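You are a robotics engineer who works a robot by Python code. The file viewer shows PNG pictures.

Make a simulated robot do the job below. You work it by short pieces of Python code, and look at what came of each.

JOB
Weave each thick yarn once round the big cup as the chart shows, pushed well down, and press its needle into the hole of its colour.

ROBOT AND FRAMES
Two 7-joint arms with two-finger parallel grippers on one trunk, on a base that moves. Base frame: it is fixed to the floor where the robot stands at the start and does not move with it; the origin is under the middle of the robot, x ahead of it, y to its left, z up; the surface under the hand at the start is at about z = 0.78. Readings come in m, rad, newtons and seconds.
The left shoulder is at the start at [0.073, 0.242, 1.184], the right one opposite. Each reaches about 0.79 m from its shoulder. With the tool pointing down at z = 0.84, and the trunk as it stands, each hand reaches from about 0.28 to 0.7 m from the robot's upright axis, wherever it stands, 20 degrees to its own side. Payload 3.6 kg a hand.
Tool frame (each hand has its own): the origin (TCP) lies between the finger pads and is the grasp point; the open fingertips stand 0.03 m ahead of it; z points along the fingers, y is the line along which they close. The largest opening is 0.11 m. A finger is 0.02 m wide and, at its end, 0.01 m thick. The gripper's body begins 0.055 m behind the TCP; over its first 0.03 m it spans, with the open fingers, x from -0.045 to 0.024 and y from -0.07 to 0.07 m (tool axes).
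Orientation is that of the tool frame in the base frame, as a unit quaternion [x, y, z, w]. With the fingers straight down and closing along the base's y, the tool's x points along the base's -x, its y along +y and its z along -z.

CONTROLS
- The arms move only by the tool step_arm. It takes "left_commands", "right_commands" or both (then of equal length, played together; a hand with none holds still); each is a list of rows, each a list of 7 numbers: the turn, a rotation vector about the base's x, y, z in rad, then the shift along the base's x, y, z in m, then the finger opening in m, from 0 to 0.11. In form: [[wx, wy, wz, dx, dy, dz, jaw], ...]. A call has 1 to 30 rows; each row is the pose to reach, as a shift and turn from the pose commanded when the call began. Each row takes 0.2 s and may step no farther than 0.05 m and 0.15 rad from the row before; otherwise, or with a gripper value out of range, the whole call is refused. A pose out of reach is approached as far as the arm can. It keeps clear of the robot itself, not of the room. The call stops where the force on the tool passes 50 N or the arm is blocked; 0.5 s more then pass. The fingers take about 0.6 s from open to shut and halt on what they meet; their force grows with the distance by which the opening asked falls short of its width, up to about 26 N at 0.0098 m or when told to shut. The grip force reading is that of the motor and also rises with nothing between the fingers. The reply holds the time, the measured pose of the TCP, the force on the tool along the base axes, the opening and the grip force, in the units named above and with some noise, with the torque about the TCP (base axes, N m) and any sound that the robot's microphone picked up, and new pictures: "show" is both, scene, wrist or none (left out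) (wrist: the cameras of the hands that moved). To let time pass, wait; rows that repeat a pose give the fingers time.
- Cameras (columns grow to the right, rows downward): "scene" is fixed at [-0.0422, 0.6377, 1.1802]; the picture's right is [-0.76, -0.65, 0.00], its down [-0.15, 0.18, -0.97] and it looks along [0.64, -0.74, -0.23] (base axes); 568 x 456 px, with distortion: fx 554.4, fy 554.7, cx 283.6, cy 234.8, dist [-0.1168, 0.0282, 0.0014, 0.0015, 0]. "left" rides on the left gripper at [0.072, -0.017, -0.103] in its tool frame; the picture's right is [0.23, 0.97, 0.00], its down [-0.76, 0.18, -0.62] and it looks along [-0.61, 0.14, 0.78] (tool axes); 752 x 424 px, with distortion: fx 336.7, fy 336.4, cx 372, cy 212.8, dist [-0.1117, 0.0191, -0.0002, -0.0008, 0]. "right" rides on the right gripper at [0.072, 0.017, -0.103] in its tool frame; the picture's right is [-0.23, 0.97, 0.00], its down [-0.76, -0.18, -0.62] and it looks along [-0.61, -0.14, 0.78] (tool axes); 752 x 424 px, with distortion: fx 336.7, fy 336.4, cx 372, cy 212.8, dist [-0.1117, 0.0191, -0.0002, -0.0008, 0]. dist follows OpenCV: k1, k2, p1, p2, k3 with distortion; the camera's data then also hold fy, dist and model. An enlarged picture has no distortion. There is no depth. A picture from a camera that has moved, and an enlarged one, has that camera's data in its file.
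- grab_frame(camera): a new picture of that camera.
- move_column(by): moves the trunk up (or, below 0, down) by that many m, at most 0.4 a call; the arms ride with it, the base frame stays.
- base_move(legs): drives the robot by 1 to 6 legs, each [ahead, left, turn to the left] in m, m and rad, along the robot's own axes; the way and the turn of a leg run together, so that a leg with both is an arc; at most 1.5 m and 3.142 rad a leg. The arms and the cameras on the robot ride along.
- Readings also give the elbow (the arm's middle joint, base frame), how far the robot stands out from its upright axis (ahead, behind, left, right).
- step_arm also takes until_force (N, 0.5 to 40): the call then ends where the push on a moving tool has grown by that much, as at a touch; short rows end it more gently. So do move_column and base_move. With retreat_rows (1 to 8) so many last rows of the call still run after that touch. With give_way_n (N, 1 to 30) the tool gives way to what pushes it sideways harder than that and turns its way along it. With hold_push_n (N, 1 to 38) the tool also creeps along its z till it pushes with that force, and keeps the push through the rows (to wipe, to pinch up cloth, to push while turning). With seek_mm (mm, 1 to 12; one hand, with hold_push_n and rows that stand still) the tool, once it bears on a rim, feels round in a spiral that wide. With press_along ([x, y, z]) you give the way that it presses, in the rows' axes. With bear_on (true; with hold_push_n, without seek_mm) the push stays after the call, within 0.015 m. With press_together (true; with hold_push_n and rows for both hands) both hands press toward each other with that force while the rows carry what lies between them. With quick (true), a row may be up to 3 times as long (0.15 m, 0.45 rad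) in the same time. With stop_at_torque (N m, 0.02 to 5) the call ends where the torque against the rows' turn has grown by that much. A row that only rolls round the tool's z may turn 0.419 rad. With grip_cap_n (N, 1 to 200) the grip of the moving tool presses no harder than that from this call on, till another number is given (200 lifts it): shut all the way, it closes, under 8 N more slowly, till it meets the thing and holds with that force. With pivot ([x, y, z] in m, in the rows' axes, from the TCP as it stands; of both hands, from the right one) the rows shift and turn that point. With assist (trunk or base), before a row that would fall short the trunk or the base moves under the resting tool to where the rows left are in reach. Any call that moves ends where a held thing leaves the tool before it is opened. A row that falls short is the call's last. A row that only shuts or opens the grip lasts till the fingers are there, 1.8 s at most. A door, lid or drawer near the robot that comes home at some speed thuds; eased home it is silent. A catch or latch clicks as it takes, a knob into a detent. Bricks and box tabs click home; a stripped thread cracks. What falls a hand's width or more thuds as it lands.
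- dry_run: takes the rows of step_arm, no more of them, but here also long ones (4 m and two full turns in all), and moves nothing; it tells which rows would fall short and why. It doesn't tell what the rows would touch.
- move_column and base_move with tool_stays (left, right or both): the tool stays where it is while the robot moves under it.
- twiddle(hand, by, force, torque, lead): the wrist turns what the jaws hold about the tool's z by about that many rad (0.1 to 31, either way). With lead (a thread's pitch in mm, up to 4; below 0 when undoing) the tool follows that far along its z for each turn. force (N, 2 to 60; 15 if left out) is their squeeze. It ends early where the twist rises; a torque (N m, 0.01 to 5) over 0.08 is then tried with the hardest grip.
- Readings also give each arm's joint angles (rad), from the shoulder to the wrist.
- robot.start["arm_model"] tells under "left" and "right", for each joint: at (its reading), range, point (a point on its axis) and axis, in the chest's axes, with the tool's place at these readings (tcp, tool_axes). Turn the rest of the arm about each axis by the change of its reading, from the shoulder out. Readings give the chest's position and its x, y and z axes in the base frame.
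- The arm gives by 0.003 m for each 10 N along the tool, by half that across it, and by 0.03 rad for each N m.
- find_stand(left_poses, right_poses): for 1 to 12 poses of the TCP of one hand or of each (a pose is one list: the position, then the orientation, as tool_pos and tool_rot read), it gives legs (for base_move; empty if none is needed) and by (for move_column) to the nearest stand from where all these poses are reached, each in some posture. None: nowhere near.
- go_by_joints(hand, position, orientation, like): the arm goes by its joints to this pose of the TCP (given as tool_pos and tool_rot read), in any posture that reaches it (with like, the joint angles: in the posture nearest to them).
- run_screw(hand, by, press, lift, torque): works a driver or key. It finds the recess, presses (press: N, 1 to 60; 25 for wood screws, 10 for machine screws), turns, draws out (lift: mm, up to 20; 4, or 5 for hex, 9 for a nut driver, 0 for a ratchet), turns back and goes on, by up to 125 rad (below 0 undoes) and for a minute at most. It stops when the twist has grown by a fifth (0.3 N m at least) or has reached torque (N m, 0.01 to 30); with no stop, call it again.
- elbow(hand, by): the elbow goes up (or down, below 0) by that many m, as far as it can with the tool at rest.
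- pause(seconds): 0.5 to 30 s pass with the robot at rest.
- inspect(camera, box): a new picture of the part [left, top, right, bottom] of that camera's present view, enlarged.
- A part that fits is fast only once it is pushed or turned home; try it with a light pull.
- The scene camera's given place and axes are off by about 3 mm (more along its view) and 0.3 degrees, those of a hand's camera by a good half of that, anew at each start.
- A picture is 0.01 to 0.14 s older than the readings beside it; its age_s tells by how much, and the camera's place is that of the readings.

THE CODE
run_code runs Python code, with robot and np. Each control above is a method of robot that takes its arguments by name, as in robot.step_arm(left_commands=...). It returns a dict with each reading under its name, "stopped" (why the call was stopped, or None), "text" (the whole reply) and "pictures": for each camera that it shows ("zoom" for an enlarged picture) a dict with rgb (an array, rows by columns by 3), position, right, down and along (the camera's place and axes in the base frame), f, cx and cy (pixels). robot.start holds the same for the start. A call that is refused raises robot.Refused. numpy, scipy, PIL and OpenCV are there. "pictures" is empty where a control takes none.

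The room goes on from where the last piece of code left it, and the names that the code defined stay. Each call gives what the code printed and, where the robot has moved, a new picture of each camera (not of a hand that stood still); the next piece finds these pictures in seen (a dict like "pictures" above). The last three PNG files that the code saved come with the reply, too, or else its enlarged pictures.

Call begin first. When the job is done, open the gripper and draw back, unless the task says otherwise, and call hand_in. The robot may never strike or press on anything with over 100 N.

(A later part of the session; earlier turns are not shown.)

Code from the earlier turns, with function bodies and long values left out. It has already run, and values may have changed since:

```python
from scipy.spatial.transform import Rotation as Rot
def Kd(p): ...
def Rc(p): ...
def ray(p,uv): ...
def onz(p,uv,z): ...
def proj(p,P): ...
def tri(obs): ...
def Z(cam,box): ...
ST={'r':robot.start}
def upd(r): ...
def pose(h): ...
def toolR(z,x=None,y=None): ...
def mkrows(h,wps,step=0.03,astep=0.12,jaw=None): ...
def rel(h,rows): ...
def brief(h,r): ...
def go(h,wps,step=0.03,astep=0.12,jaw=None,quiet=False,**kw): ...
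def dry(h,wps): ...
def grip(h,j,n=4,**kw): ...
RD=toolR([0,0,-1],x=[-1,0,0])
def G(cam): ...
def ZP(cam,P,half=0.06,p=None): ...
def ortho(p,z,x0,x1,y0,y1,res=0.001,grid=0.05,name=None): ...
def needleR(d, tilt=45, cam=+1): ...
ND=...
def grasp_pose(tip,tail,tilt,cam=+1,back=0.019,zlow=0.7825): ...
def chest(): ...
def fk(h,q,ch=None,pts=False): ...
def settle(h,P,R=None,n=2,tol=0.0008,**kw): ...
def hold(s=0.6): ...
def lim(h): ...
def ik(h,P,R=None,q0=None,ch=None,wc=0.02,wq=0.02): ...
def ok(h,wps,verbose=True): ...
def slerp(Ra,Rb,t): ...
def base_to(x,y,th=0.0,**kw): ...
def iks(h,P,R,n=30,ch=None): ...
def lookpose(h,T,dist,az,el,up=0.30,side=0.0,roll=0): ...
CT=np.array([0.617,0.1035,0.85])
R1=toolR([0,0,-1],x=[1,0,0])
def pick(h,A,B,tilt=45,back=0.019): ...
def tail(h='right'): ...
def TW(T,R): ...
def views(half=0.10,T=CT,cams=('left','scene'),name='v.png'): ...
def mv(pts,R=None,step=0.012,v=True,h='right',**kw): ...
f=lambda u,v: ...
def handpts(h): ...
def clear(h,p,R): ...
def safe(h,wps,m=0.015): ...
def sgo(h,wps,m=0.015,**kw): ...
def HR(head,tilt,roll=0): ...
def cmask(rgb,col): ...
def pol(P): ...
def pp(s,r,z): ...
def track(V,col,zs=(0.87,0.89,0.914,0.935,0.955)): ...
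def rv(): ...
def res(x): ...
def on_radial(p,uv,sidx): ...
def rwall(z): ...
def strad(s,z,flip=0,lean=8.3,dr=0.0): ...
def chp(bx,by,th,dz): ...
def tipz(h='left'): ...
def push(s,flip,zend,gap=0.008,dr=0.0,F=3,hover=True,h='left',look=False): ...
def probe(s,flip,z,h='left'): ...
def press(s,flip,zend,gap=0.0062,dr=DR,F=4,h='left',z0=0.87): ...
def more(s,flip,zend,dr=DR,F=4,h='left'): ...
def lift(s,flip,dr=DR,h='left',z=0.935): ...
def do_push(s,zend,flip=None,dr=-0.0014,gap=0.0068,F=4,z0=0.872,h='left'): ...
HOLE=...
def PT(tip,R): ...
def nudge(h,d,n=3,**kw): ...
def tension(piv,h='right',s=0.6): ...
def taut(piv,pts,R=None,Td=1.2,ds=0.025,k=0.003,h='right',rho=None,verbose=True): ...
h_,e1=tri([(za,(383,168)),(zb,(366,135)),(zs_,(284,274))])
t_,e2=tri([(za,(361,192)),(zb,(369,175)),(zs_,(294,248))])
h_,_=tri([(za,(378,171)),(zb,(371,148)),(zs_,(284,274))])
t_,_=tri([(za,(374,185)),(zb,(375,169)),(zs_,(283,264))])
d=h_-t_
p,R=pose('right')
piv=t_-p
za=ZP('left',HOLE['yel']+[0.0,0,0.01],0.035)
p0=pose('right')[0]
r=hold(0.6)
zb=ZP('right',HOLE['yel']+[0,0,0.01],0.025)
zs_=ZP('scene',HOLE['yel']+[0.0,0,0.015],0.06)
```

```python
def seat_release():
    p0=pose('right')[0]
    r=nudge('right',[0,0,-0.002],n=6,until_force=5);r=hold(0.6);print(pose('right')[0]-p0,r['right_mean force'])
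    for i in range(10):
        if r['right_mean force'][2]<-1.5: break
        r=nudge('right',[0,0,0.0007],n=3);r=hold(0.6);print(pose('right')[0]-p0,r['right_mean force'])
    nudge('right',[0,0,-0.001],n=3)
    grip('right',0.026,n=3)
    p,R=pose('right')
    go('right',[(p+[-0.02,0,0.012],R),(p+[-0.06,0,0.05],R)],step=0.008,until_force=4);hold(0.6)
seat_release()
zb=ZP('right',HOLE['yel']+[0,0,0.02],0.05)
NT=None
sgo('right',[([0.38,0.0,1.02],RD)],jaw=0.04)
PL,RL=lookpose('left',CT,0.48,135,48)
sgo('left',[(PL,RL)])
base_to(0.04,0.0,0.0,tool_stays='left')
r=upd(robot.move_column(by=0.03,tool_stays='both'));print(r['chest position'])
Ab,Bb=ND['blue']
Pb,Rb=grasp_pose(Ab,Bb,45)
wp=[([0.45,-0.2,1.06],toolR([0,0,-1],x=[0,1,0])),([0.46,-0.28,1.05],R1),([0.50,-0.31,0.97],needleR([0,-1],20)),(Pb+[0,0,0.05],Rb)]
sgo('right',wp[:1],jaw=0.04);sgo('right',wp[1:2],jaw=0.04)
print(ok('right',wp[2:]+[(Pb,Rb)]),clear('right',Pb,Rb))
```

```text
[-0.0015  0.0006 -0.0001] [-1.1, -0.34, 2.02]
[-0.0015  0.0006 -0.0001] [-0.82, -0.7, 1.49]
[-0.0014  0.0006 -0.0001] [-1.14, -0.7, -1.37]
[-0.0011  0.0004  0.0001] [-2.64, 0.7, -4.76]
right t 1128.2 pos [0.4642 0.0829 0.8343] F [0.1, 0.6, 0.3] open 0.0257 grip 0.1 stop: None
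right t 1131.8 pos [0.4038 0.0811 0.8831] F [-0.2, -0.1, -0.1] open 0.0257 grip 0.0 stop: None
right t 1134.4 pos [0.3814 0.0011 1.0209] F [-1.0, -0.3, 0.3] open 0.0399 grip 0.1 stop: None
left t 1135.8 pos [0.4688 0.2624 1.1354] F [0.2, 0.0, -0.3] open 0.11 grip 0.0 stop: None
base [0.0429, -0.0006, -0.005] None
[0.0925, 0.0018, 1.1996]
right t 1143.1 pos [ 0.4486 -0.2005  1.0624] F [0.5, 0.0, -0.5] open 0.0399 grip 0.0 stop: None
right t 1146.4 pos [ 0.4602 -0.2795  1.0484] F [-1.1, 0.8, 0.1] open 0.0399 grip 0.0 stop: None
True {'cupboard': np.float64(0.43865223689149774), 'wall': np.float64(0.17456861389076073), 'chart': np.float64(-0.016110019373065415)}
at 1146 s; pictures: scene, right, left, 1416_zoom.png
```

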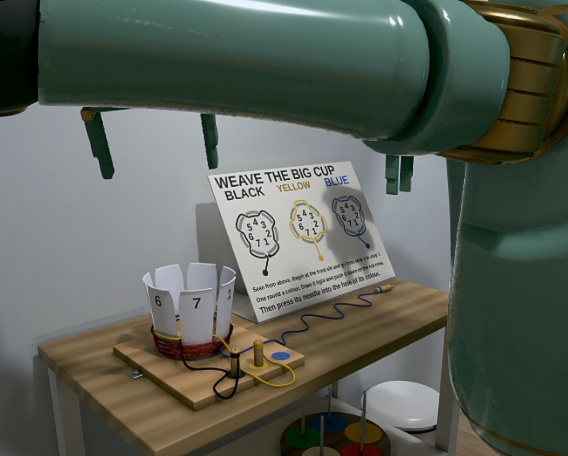

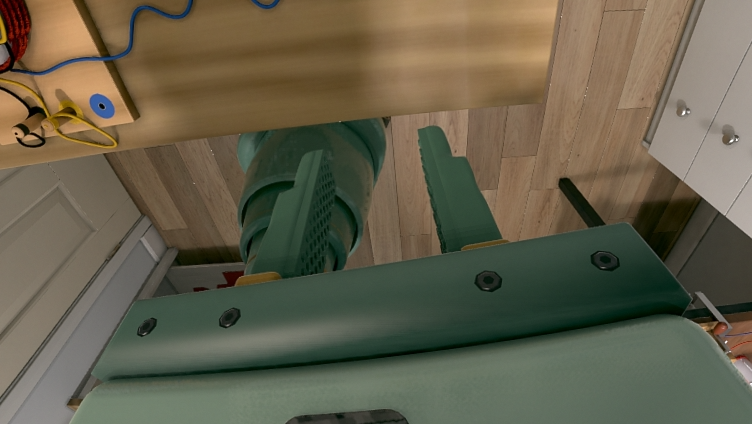

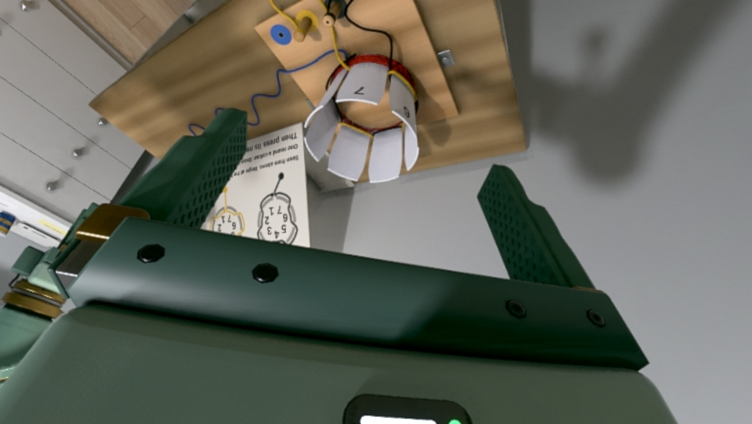

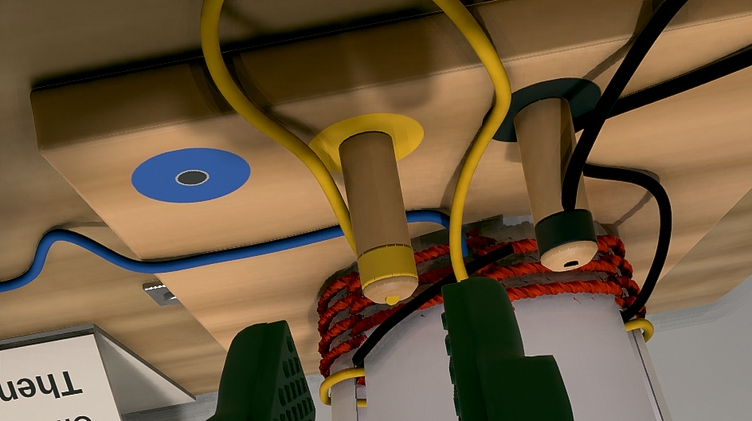

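```python
Pv,Rv=grasp_pose(Ab,Bb,0,back=0.021);print(clear('right',Pv,Rv))
sgo('right',[([0.50,-0.34,0.98],Rv),(Pv+[0,0,0.04],Rv)],jaw=0.034,m=0.012);hold()
zz=ZP('right',(Ab+Bb)/2,0.05);print(proj(zz,[Ab,Bb]))
```

```text
{'cupboard': np.float64(0.3725000000000001), 'wall': np.float64(0.18470916137913884), 'chart': np.float64(0.009367415082023128)}
right t 1150.9 pos [ 0.5416 -0.3683  0.8525] F [0.3, 0.9, -0.2] open 0.034 grip 0.1 stop: None
[[349.9092 115.448 ]
 [398.2786 313.0787]]
at 1152 s; pictures: scene, right, 1433_zoom.png
```

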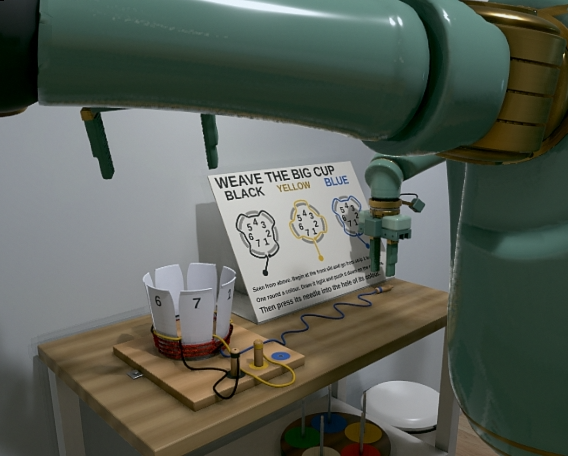

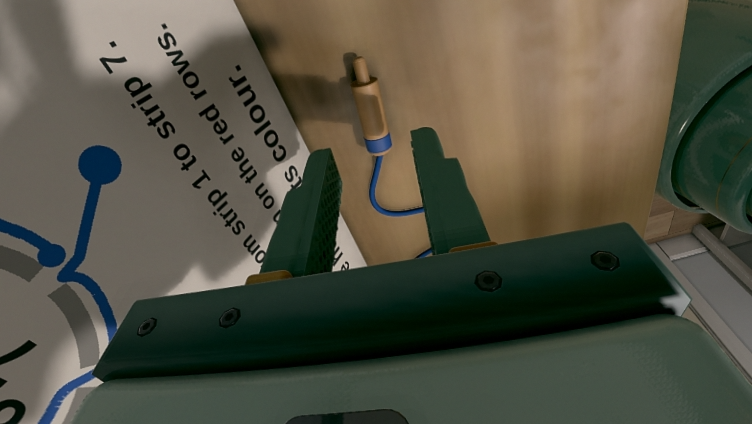

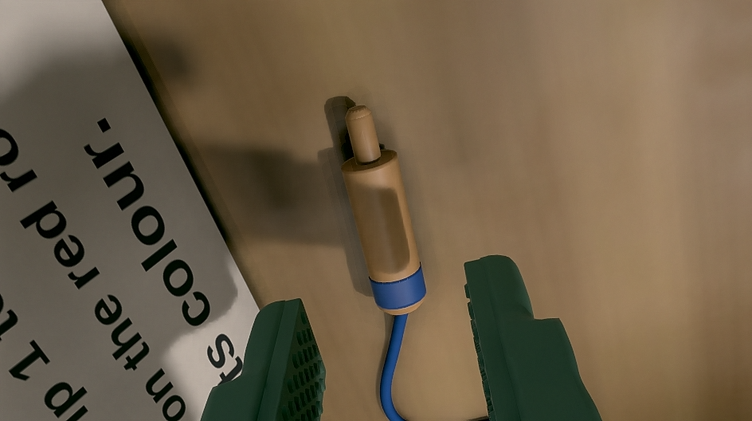

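```python
A=onz(zz,(358,110),0.788);B=onz(zz,(400,313),0.788);print(A,B)
Pv,Rv=grasp_pose(A,B,0,back=0.021)
Rv2=Rot.from_rotvec([0,-0.085,0])*Rv;tipc=Pv+Rv.apply([0,0,0.03])+[0,0,0.0015];Pv2=tipc-Rv2.apply([0,0,0.03]);print(clear('right',Pv2,Rv2))
go('right',[(Pv2+[0,0,0.015],Rv2)],step=0.008,jaw=0.03,until_force=2.5);hold(0.5);settle('right',Pv2+[0,0,0.012],Rv2)
go('right',[(Pv2,Rv2)],step=0.003,until_force=2.5)
grip('right',0.0,n=3,grip_cap_n=15)
p,R=pose('right');Rn=Rot.from_rotvec([0,0,0.15])*Rv
go('right',[(p+[-0.005,0,0.025],R),([0.46,-0.365,0.835],Rn),([0.46,-0.365,0.82],Rn)],step=0.01)
go('right',[([0.46,-0.365,0.811],Rn)],step=0.002,until_force=2.5)
grip('right',0.04,n=3)
Ab=np.array([0.456,-0.397,0.788]);Bb=np.array([0.461,-0.344,0.788]);Pb,Rb=grasp_pose(Ab,Bb,45)
sgo('right',[([0.46,-0.365,0.87],Rn),(Pb+[0,0,0.05],Rb)]);hold()
zz=ZP('right',(Ab+Bb)/2,0.05)
```

```text
[ 0.5305 -0.4012  0.788 ] [ 0.5443 -0.3492  0.788 ]
{'cupboard': np.float64(0.3720236330174256), 'wall': np.float64(0.19224008113310553), 'chart': np.float64(0.014702076990990201)}
right t 1153.0 pos [ 0.5372 -0.3714  0.8272] F [-0.2, -0.4, 0.4] open 0.0298 grip 0.0 stop: None
right t 1156.3 pos [ 0.5356 -0.3706  0.8127] F [-0.3, 0.7, 0.3] open 0.0298 grip 0.0 stop: None
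right t 1157.9 pos [ 0.5369 -0.3695  0.8123] F [-0.8, -0.1, 1.7] open 0.0129 grip 15.0 stop: None
right t 1161.0 pos [ 0.4601 -0.364   0.822 ] F [0.1, -0.3, 0.3] open 0.0129 grip 14.6 stop: None
right t 1162.6 pos [ 0.4599 -0.3664  0.8138] F [0.4, -0.4, 0.9] open 0.0129 grip 14.5 stop: stopped in row 6 (right hand): the force on the tool changed by as much as was asked; the commanded pose now lies on the row's line, as far along as the tool got
right t 1163.6 pos [ 0.4578 -0.3665  0.8138] F [0.1, -0.1, 0.5] open 0.0402 grip 0.0 stop: None
right t 1165.9 pos [ 0.4624 -0.3479  0.8624] F [0.0, 0.1, -0.4] open 0.0402 grip 0.0 stop: None
at 1166 s; pictures: scene, right, 1448_zoom.png
```

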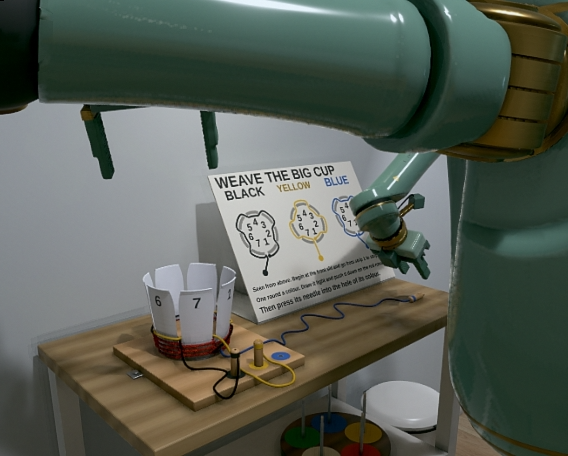

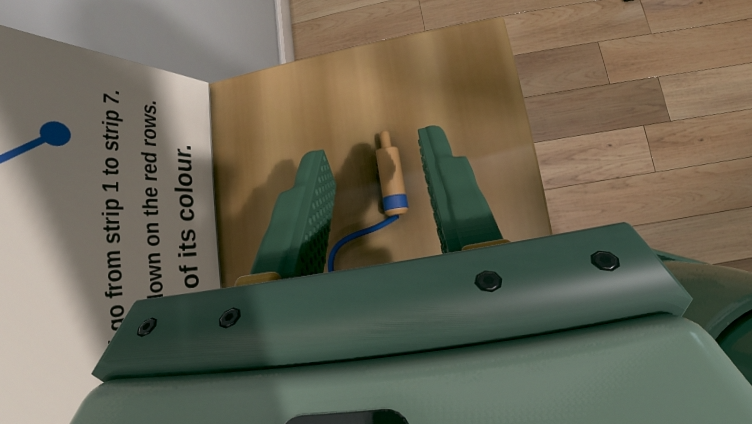

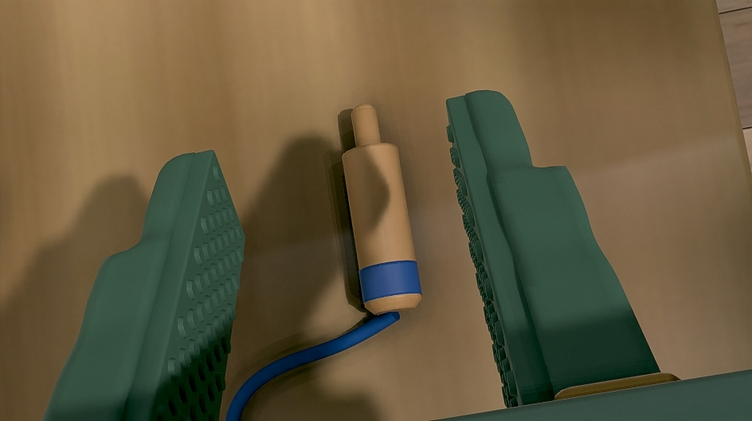

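```python
A=onz(zz,(363,104),0.788);B=onz(zz,(394,313),0.788);print(A,B,np.linalg.norm(A-B))
NT=pick('right',A,B,back=0.020);print(NT)
wp=[(pose('right')[0]+[0,0.005,0.05],pose('right')[1]),TW([0.48,-0.30,0.98],needleR([0.3,-1],35)),TW([0.51,-0.22,1.14],needleR([1,-0.5],45))]
sgo('right',wp,step=0.02,astep=0.08)
RW=HR(20,72,-90)
wp=[TW([0.53,-0.15,1.24],HR(10,58,-45)),TW([0.57,-0.07,1.32],RW),TW([0.57,0.0,1.335],RW)]
sgo('right',wp,step=0.015,astep=0.08);hold(1)
print(tail(),ST['r']['right_joint angles'])
V=views();track(V,'blue',zs=(0.88,0.90,0.92,0.94))
```

```text
[ 0.4536 -0.3984  0.788 ] [ 0.4597 -0.3456  0.788 ] 0.053132381189148176
right t 1171.8 pos [ 0.459  -0.352   0.8076] F [-0.7, -1.0, 2.9] open 0.0402 grip 0.1 stop: stopped in row 9 (right hand): the force on the tool changed by as much as was asked; the commanded pose now lies on the row's line, as far along as the tool got
touch [ 0.459  -0.352   0.8076] plan [ 0.459  -0.3515  0.8108]
right t 1173.4 pos [ 0.4576 -0.3519  0.8091] F [0.8, -0.4, 0.1] open 0.013 grip 25.6 stop: None
(array([ 0.0181, -0.0013,  0.0479]), array([-0.0195, -0.0012,  0.0104]))
right t 1178.7 pos [ 0.5137 -0.2243  1.162 ] F [0.7, 0.0, 0.0] open 0.013 grip 26.0 stop: None
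right t 1186.5 pos [0.5526 0.0166 1.3395] F [0.4, 0.2, -0.8] open 0.013 grip 26.2 stop: None
[0.5684 0.0002 1.3366] [2.674, 0.332, -1.93, 1.932, -2.339, 1.094, -0.243]
z0.880 (0.557,0.014 r0.105 s1.24)
z0.900 (0.560,0.011 r0.107 s1.29)
z0.920 (0.561,0.005 r0.111 s1.33)
z0.940 (0.555,0.015 r0.106 s1.21) (0.559,0.008 r0.109 s1.29)
at 1187 s; pictures: scene, right, 1465_zoom.png, 1467_zoom.png
```

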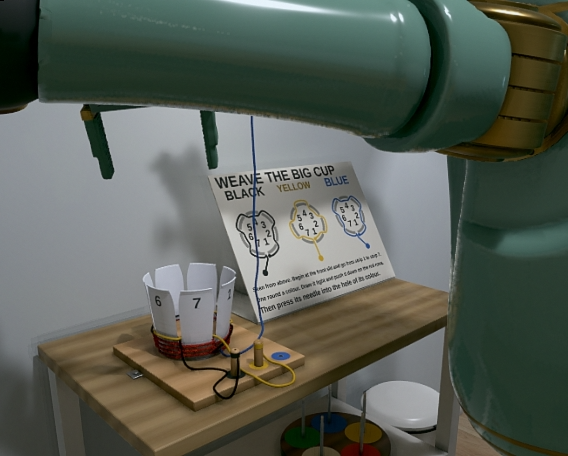

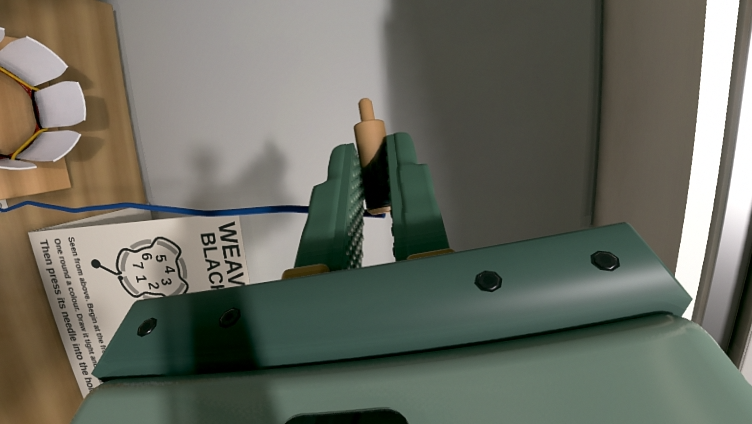

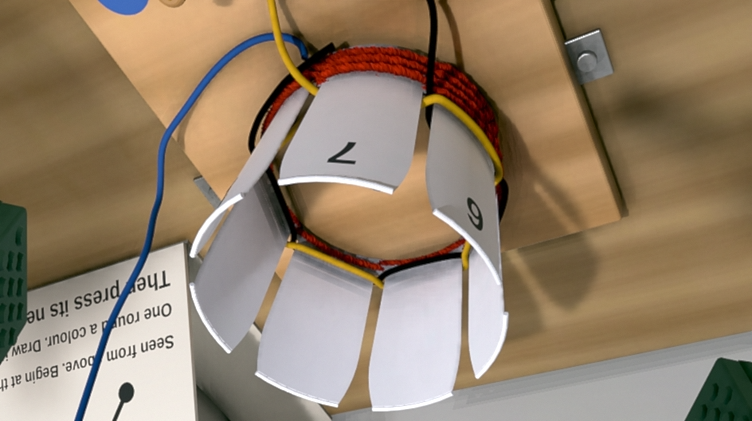

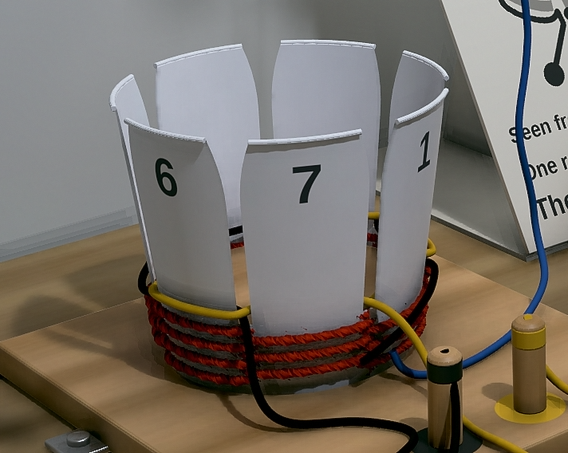

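```python
V=mv([[0.572,0.058,1.335]],step=0.008);track(V,'blue',zs=(0.88,0.90,0.92,0.94))
```

```text
tail [0.5728 0.0585 1.3327] F [0.6, 0.7, 0.6]
z0.880 (0.506,0.106 r0.107 s0.09) (0.539,0.072 r0.081 s0.56)
z0.900 (0.567,0.048 r0.073 s1.09)
z0.920 
z0.940 (0.571,0.050 r0.068 s1.11)
at 1190 s; pictures: scene, right, 1473_zoom.png, 1475_zoom.png
```

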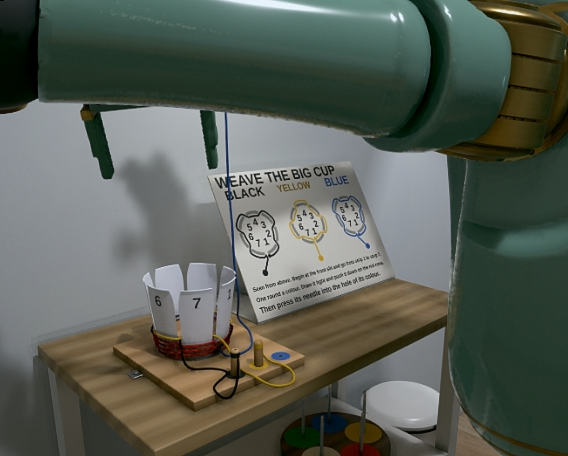

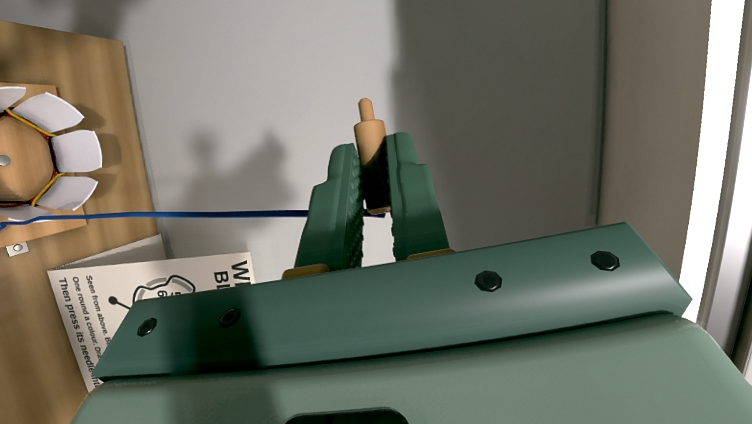

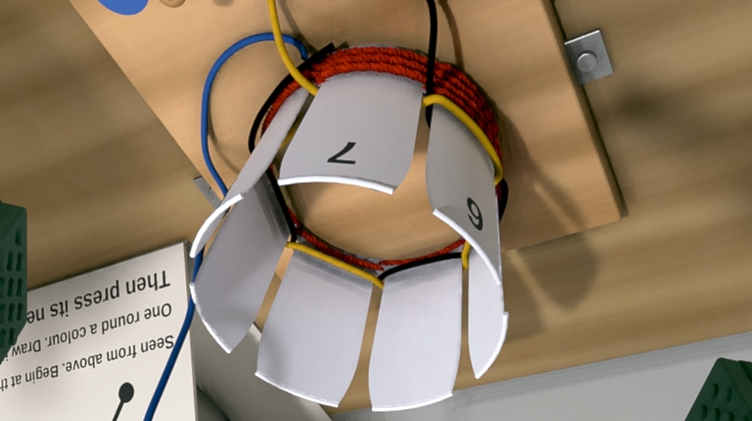

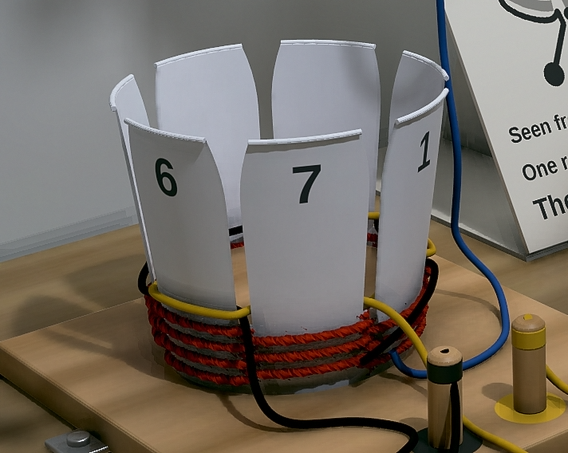

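```python
V=mv([[0.555,0.085,1.335],[0.60,0.12,1.335]],step=0.008);track(V,'blue',zs=(0.90,0.92,0.94))
```

```text
tail [0.5984 0.1192 1.3358] F [0.5, -0.8, 0.2]
z0.900 (0.500,0.121 r0.116 s6.95) (0.516,0.104 r0.098 s0.11) (0.593,0.049 r0.058 s1.46)
z0.920 
z0.940 (0.493,0.139 r0.126 s6.80) (0.496,0.137 r0.122 s6.81) (0.517,0.125 r0.099 s6.88)
at 1194 s; pictures: scene, right, 1481_zoom.png, 1483_zoom.png
```

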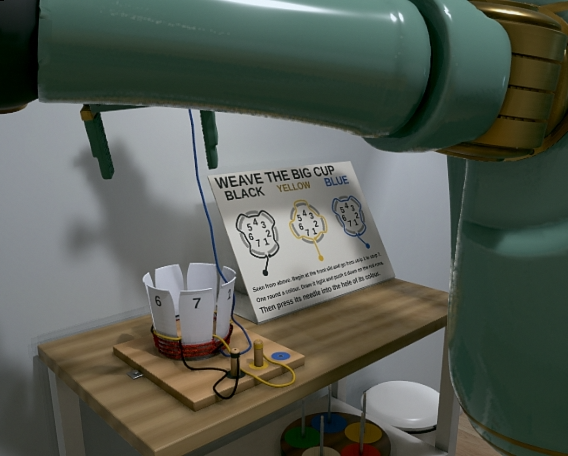

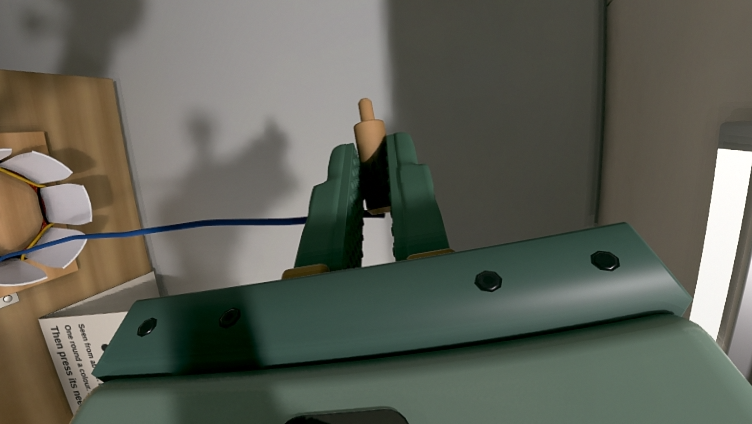

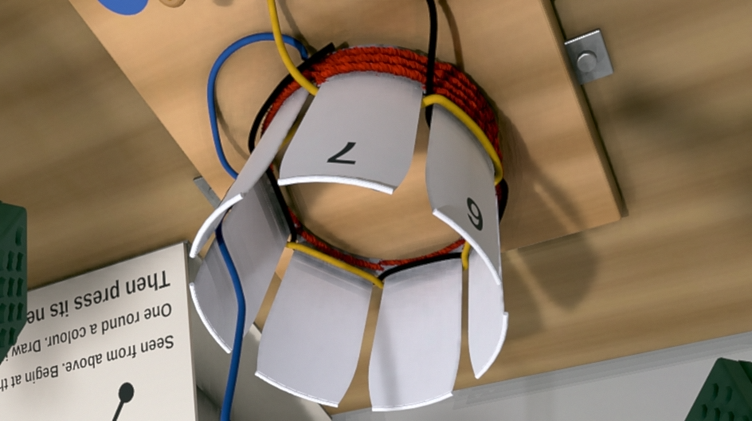

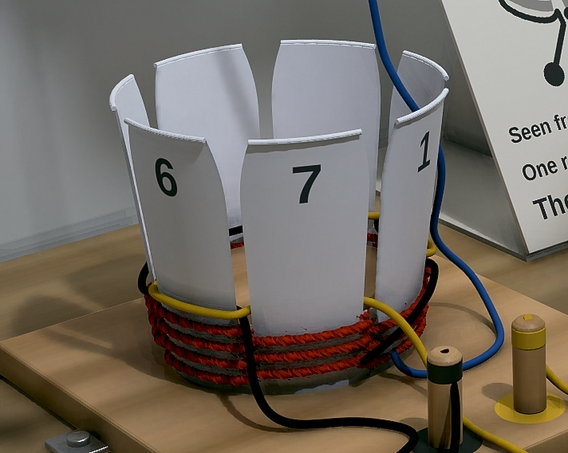

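```python
V=mv([[0.68,0.13,1.335],[0.76,0.08,1.32],[0.75,-0.01,1.31]],step=0.008,until_force=3)
```

```text
tail [ 0.7491 -0.0123  1.3117] F [0.1, -0.6, -0.2]
at 1207 s; pictures: scene, right, 1490_zoom.png, 1492_zoom.png
```

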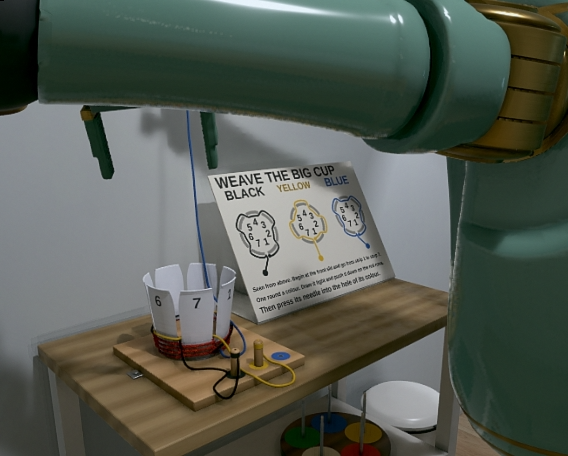

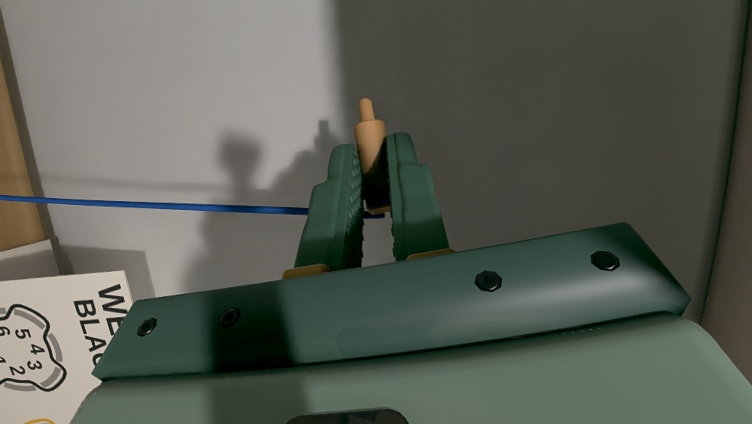

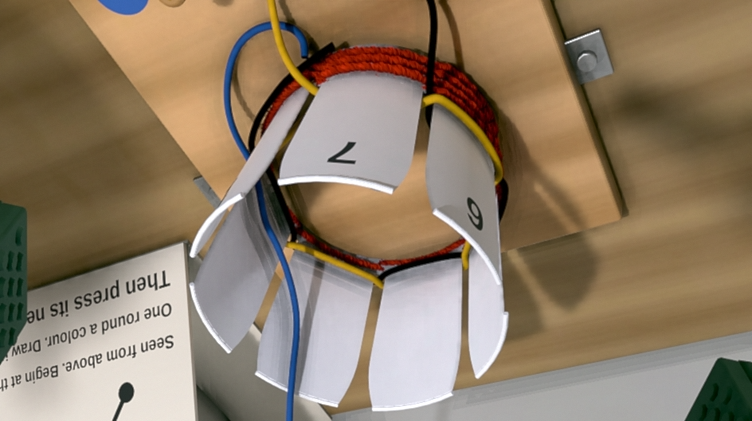

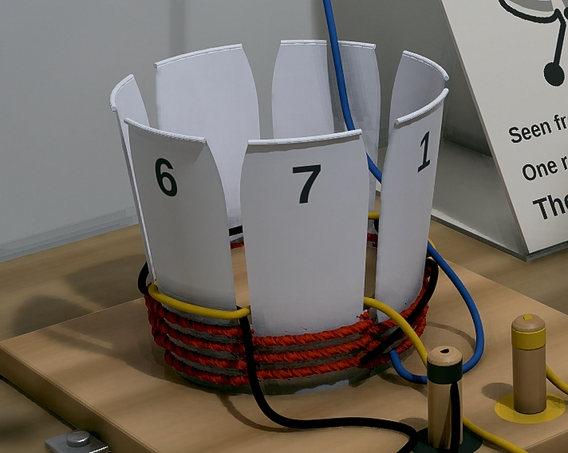

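```python
V=mv([[0.73,-0.07,1.315],[0.68,-0.135,1.31]],step=0.008,until_force=3)
```

```text
tail [ 0.6798 -0.1348  1.3097] F [0.4, -0.1, 0.6]
at 1215 s; pictures: scene, right, 1498_zoom.png, 1500_zoom.png
```

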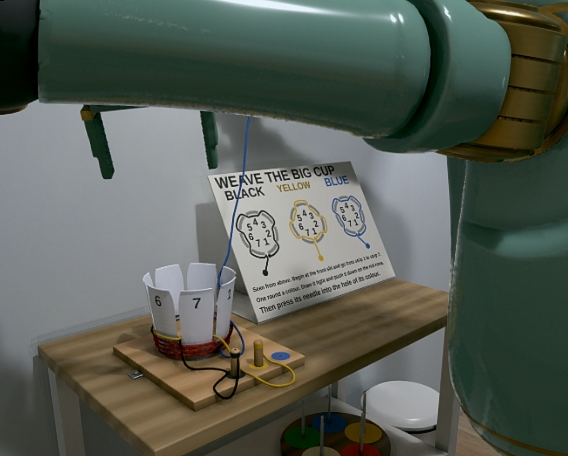

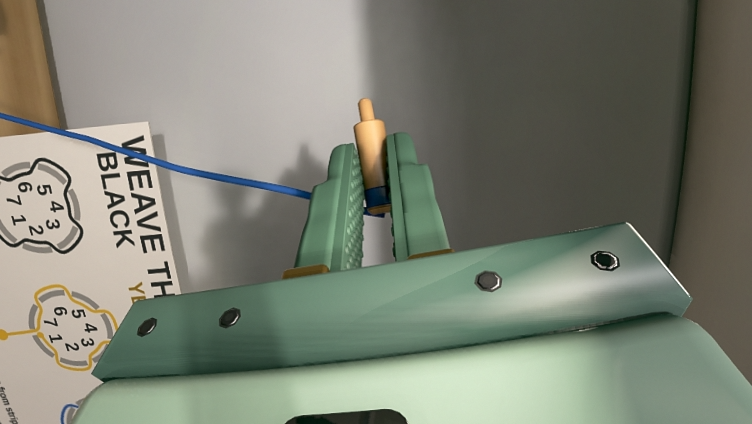

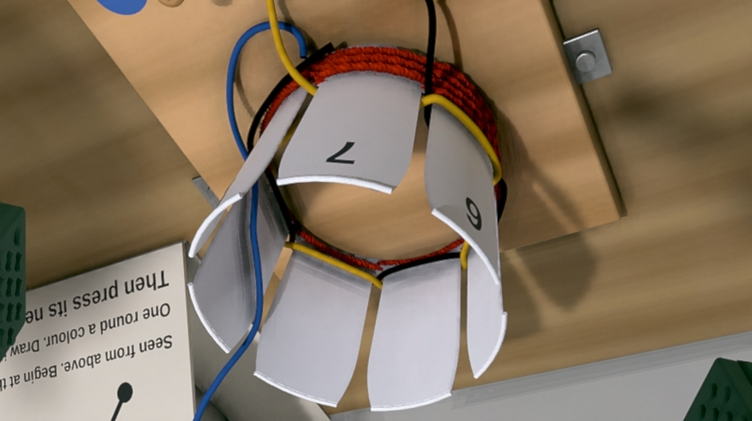

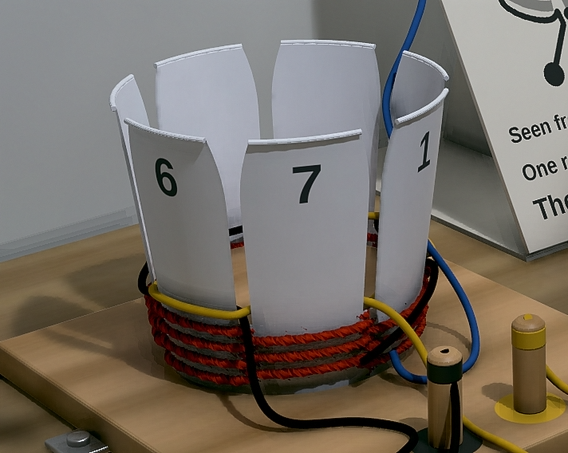

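```python
RLow=HR(0,35,-90)
wp=[TW([0.62,-0.20,1.26],RW),TW([0.57,-0.30,1.17],slerp(RW,RLow,0.4)),TW([0.53,-0.37,1.06],slerp(RW,RLow,0.8)),TW([0.51,-0.41,0.95],RLow),TW([0.50,-0.42,0.845],RLow)]
sgo('right',wp,step=0.015,astep=0.08,until_force=3);hold(0.5)
V=mv([[0.485,-0.475,0.835]],R=RLow,step=0.002,until_force=2)
print(ST['r']['right_mean force'])
```

```text
right t 1239.4 pos [ 0.4958 -0.3988  0.8533] F [0.4, 0.1, 0.2] open 0.013 grip 26.0 stop: None
stopped in row 28 (right hand): the force on the tool changed by as much as was asked; the commanded pose now lies on the row's line, as far along as the tool got
tail [ 0.4871 -0.4653  0.8367] F [0.6, 2.3, 0.4]
[0.55, 1.68, 0.09]
at 1247 s; pictures: scene, right, 1510_zoom.png, 1512_zoom.png
```

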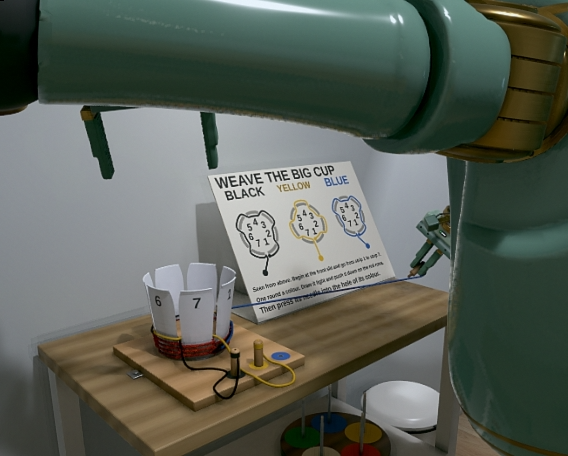

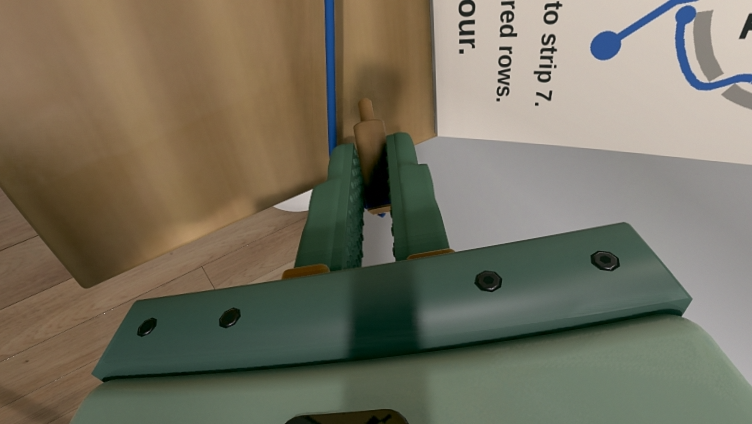

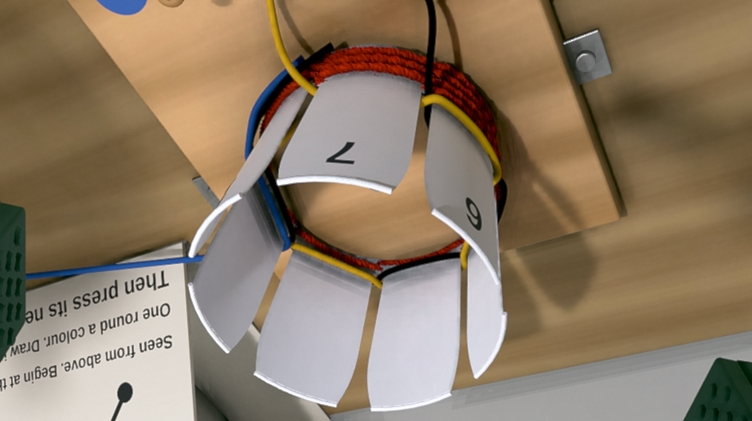

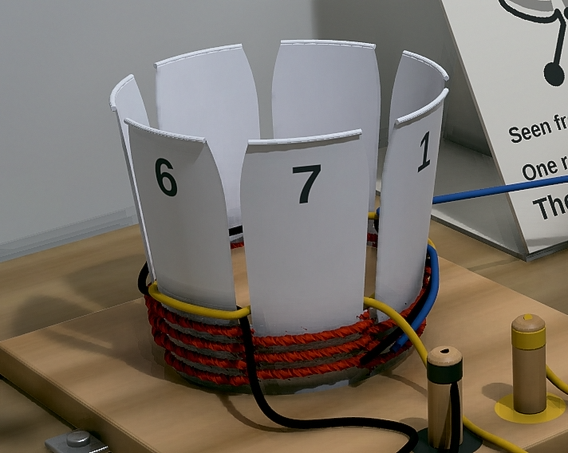

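```python
PL2,RL2=lookpose('left',CT,0.48,120,47)
sgo('left',[(PL2,RL2)]);hold(0.5)
RW=HR(25,70,-90)
wp=[TW([0.50,-0.42,0.86],RLow),TW([0.53,-0.36,1.0],RLow),TW([0.59,-0.27,1.14],slerp(RW,RLow,0.5)),TW([0.68,-0.14,1.245],RW),TW([0.745,-0.02,1.275],RW),TW([0.735,0.05,1.295],RW),TW([0.69,0.085,1.30],RW)]
sgo('right',wp,step=0.012,astep=0.08);hold(0.8)
V=views();track(V,'blue',zs=(0.88,0.90,0.92,0.94))
```

```text
left t 1247.8 pos [0.514  0.3002 1.1313] F [-0.8, 0.2, 0.4] open 0.11 grip 0.0 stop: None
right t 1264.0 pos [0.6734 0.0973 1.3028] F [-0.7, 0.1, 0.2] open 0.0127 grip 26.0 stop: None
z0.880 
z0.900 (0.670,0.071 r0.064 s3.05)
z0.920 (0.666,0.081 r0.057 s3.18)
z0.940 (0.661,0.093 r0.048 s3.40) (0.664,0.090 r0.052 s3.35)
at 1265 s; pictures: scene, right, left, 1523_zoom.png, 1525_zoom.png
```

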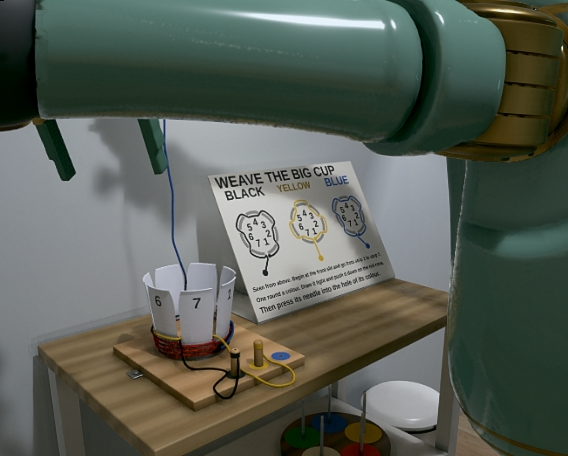

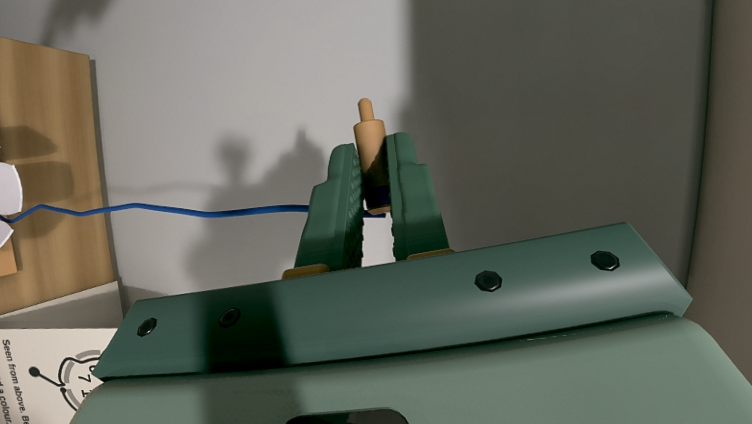

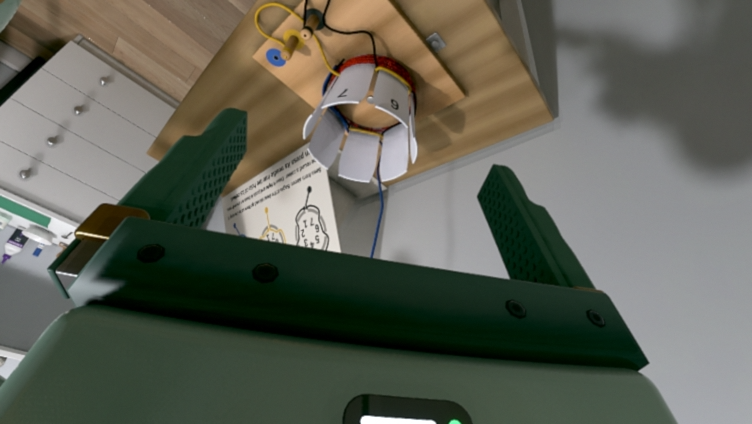

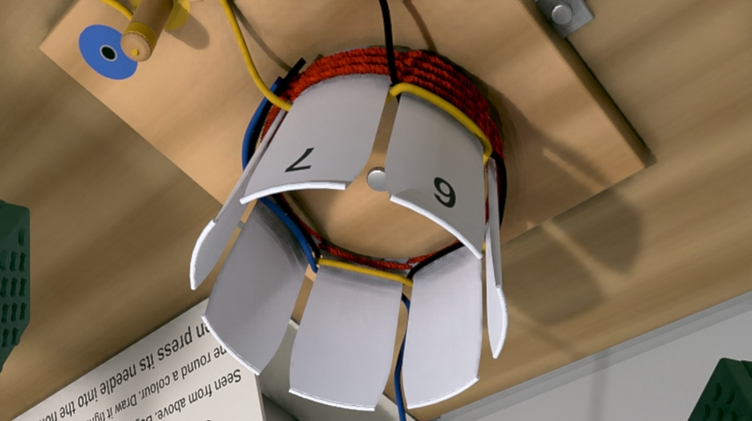

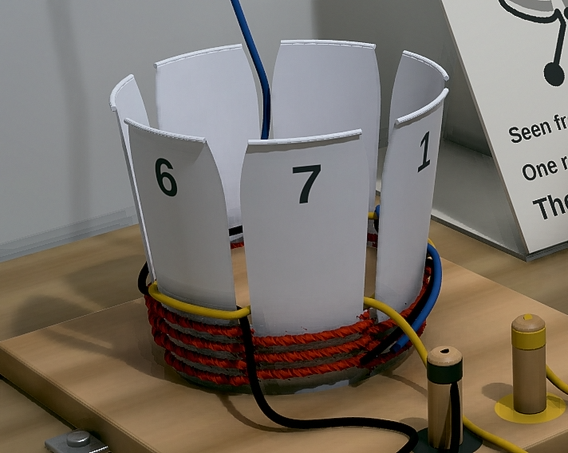

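```python
V=mv([[0.63,0.115,1.30],[0.59,0.15,1.28]],step=0.008,until_force=3);rv();
```

```text
tail [0.5896 0.1518 1.281 ] F [-0.4, 0.7, -1.1]
at 1271 s; pictures: scene, right, 1531_zoom.png, 1533_zoom.png, 1535_zoom.png
```

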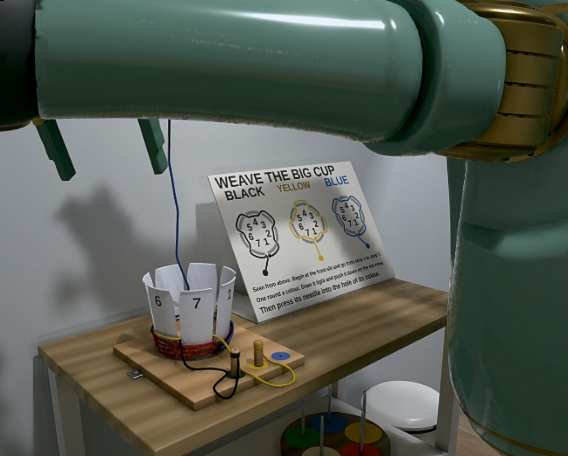

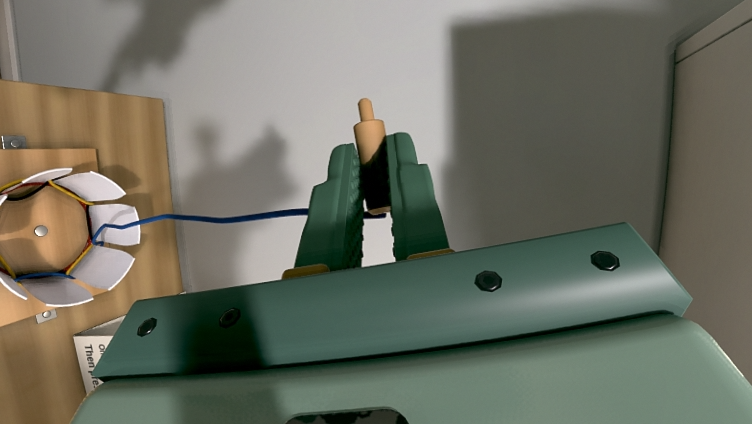

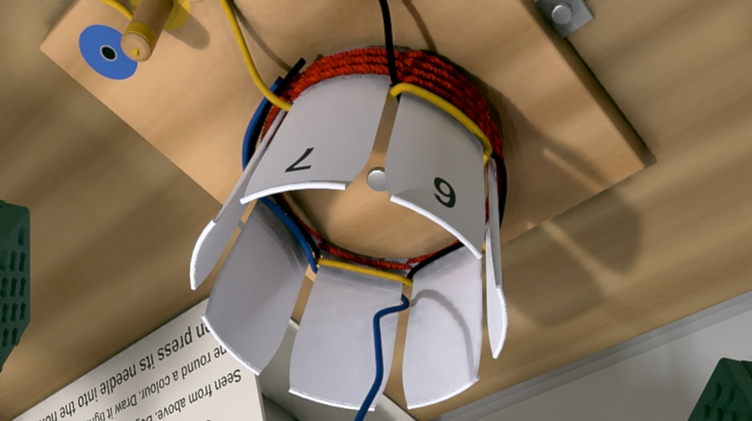

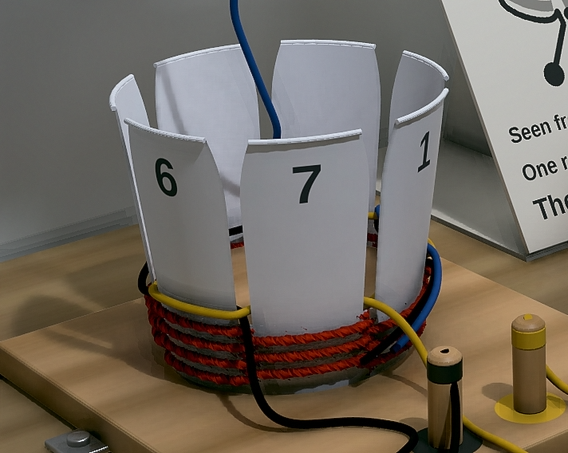

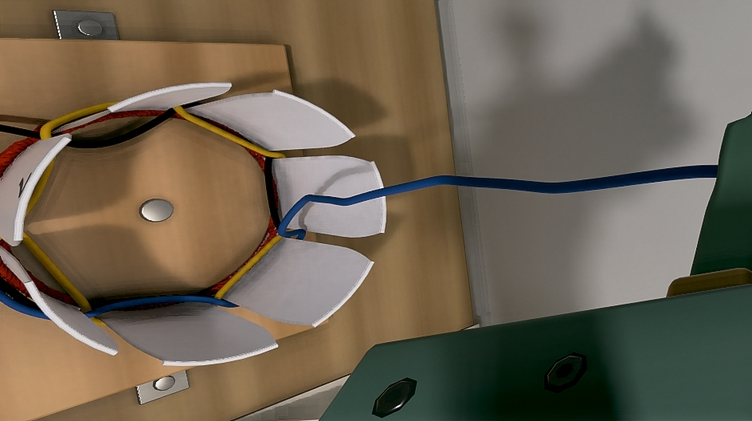

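```python
base_to(0.08,0.12,0.0,tool_stays='both')
V=mv([[0.63,0.17,1.265],[0.70,0.165,1.255]],step=0.008,until_force=3);rv();track(V,'blue',zs=(0.90,0.92,0.94))
```

```text
base [0.0803, 0.1213, 0.004] None
tail [0.7013 0.1636 1.256 ] F [0.7, 0.0, 0.0]
z0.900 
z0.920 
z0.940 (0.652,0.157 r0.066 s4.69) (0.661,0.151 r0.068 s4.52) (0.669,0.147 r0.070 s4.37) (0.672,0.145 r0.072 s4.32)
at 1281 s; pictures: scene, right, 1542_zoom.png, 1544_zoom.png, 1546_zoom.png
```

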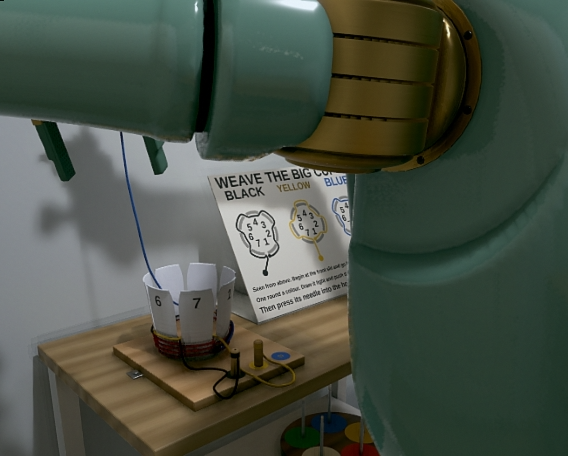

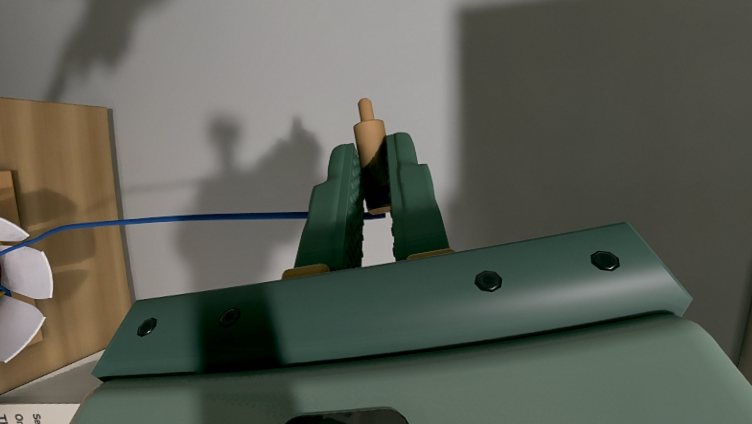

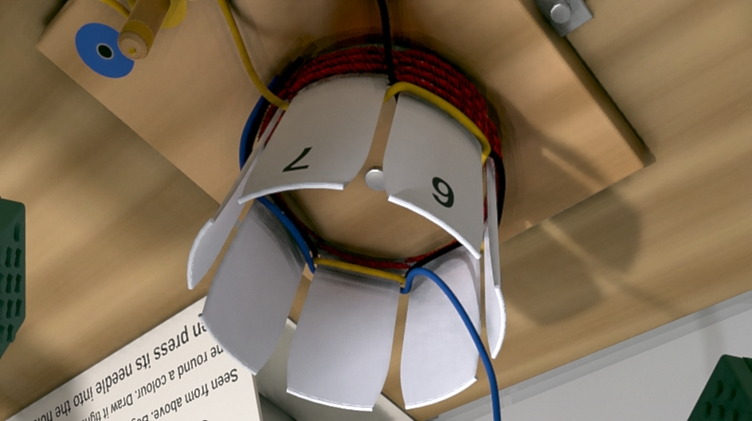

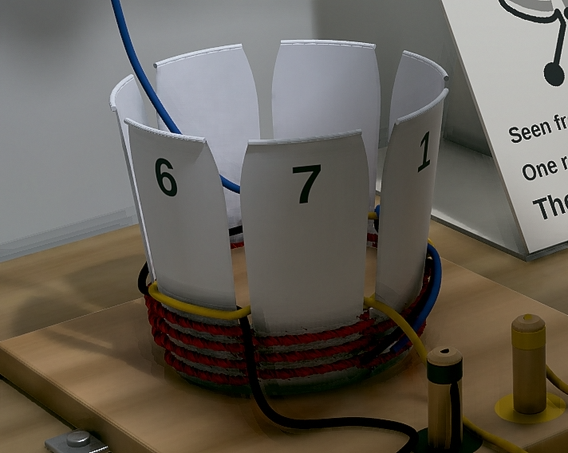

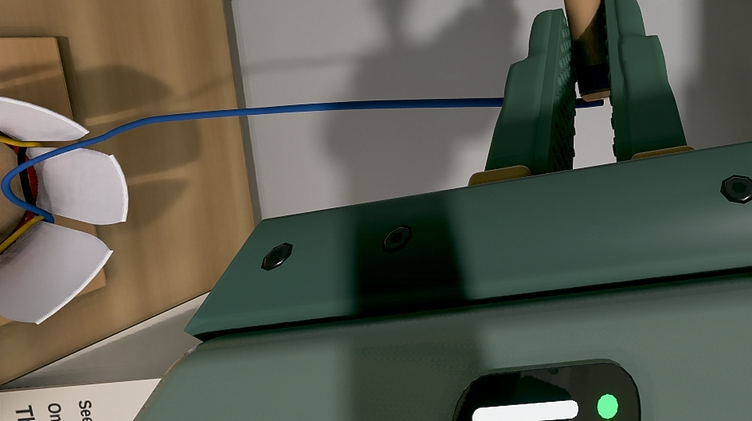

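```python
V=mv([[0.73,0.155,1.255],[0.78,0.17,1.235]],step=0.008,until_force=3)
```

```text
tail [0.7794 0.173  1.2343] F [-0.4, 0.4, -0.4]
at 1285 s; pictures: scene, right, 1552_zoom.png, 1554_zoom.png
```

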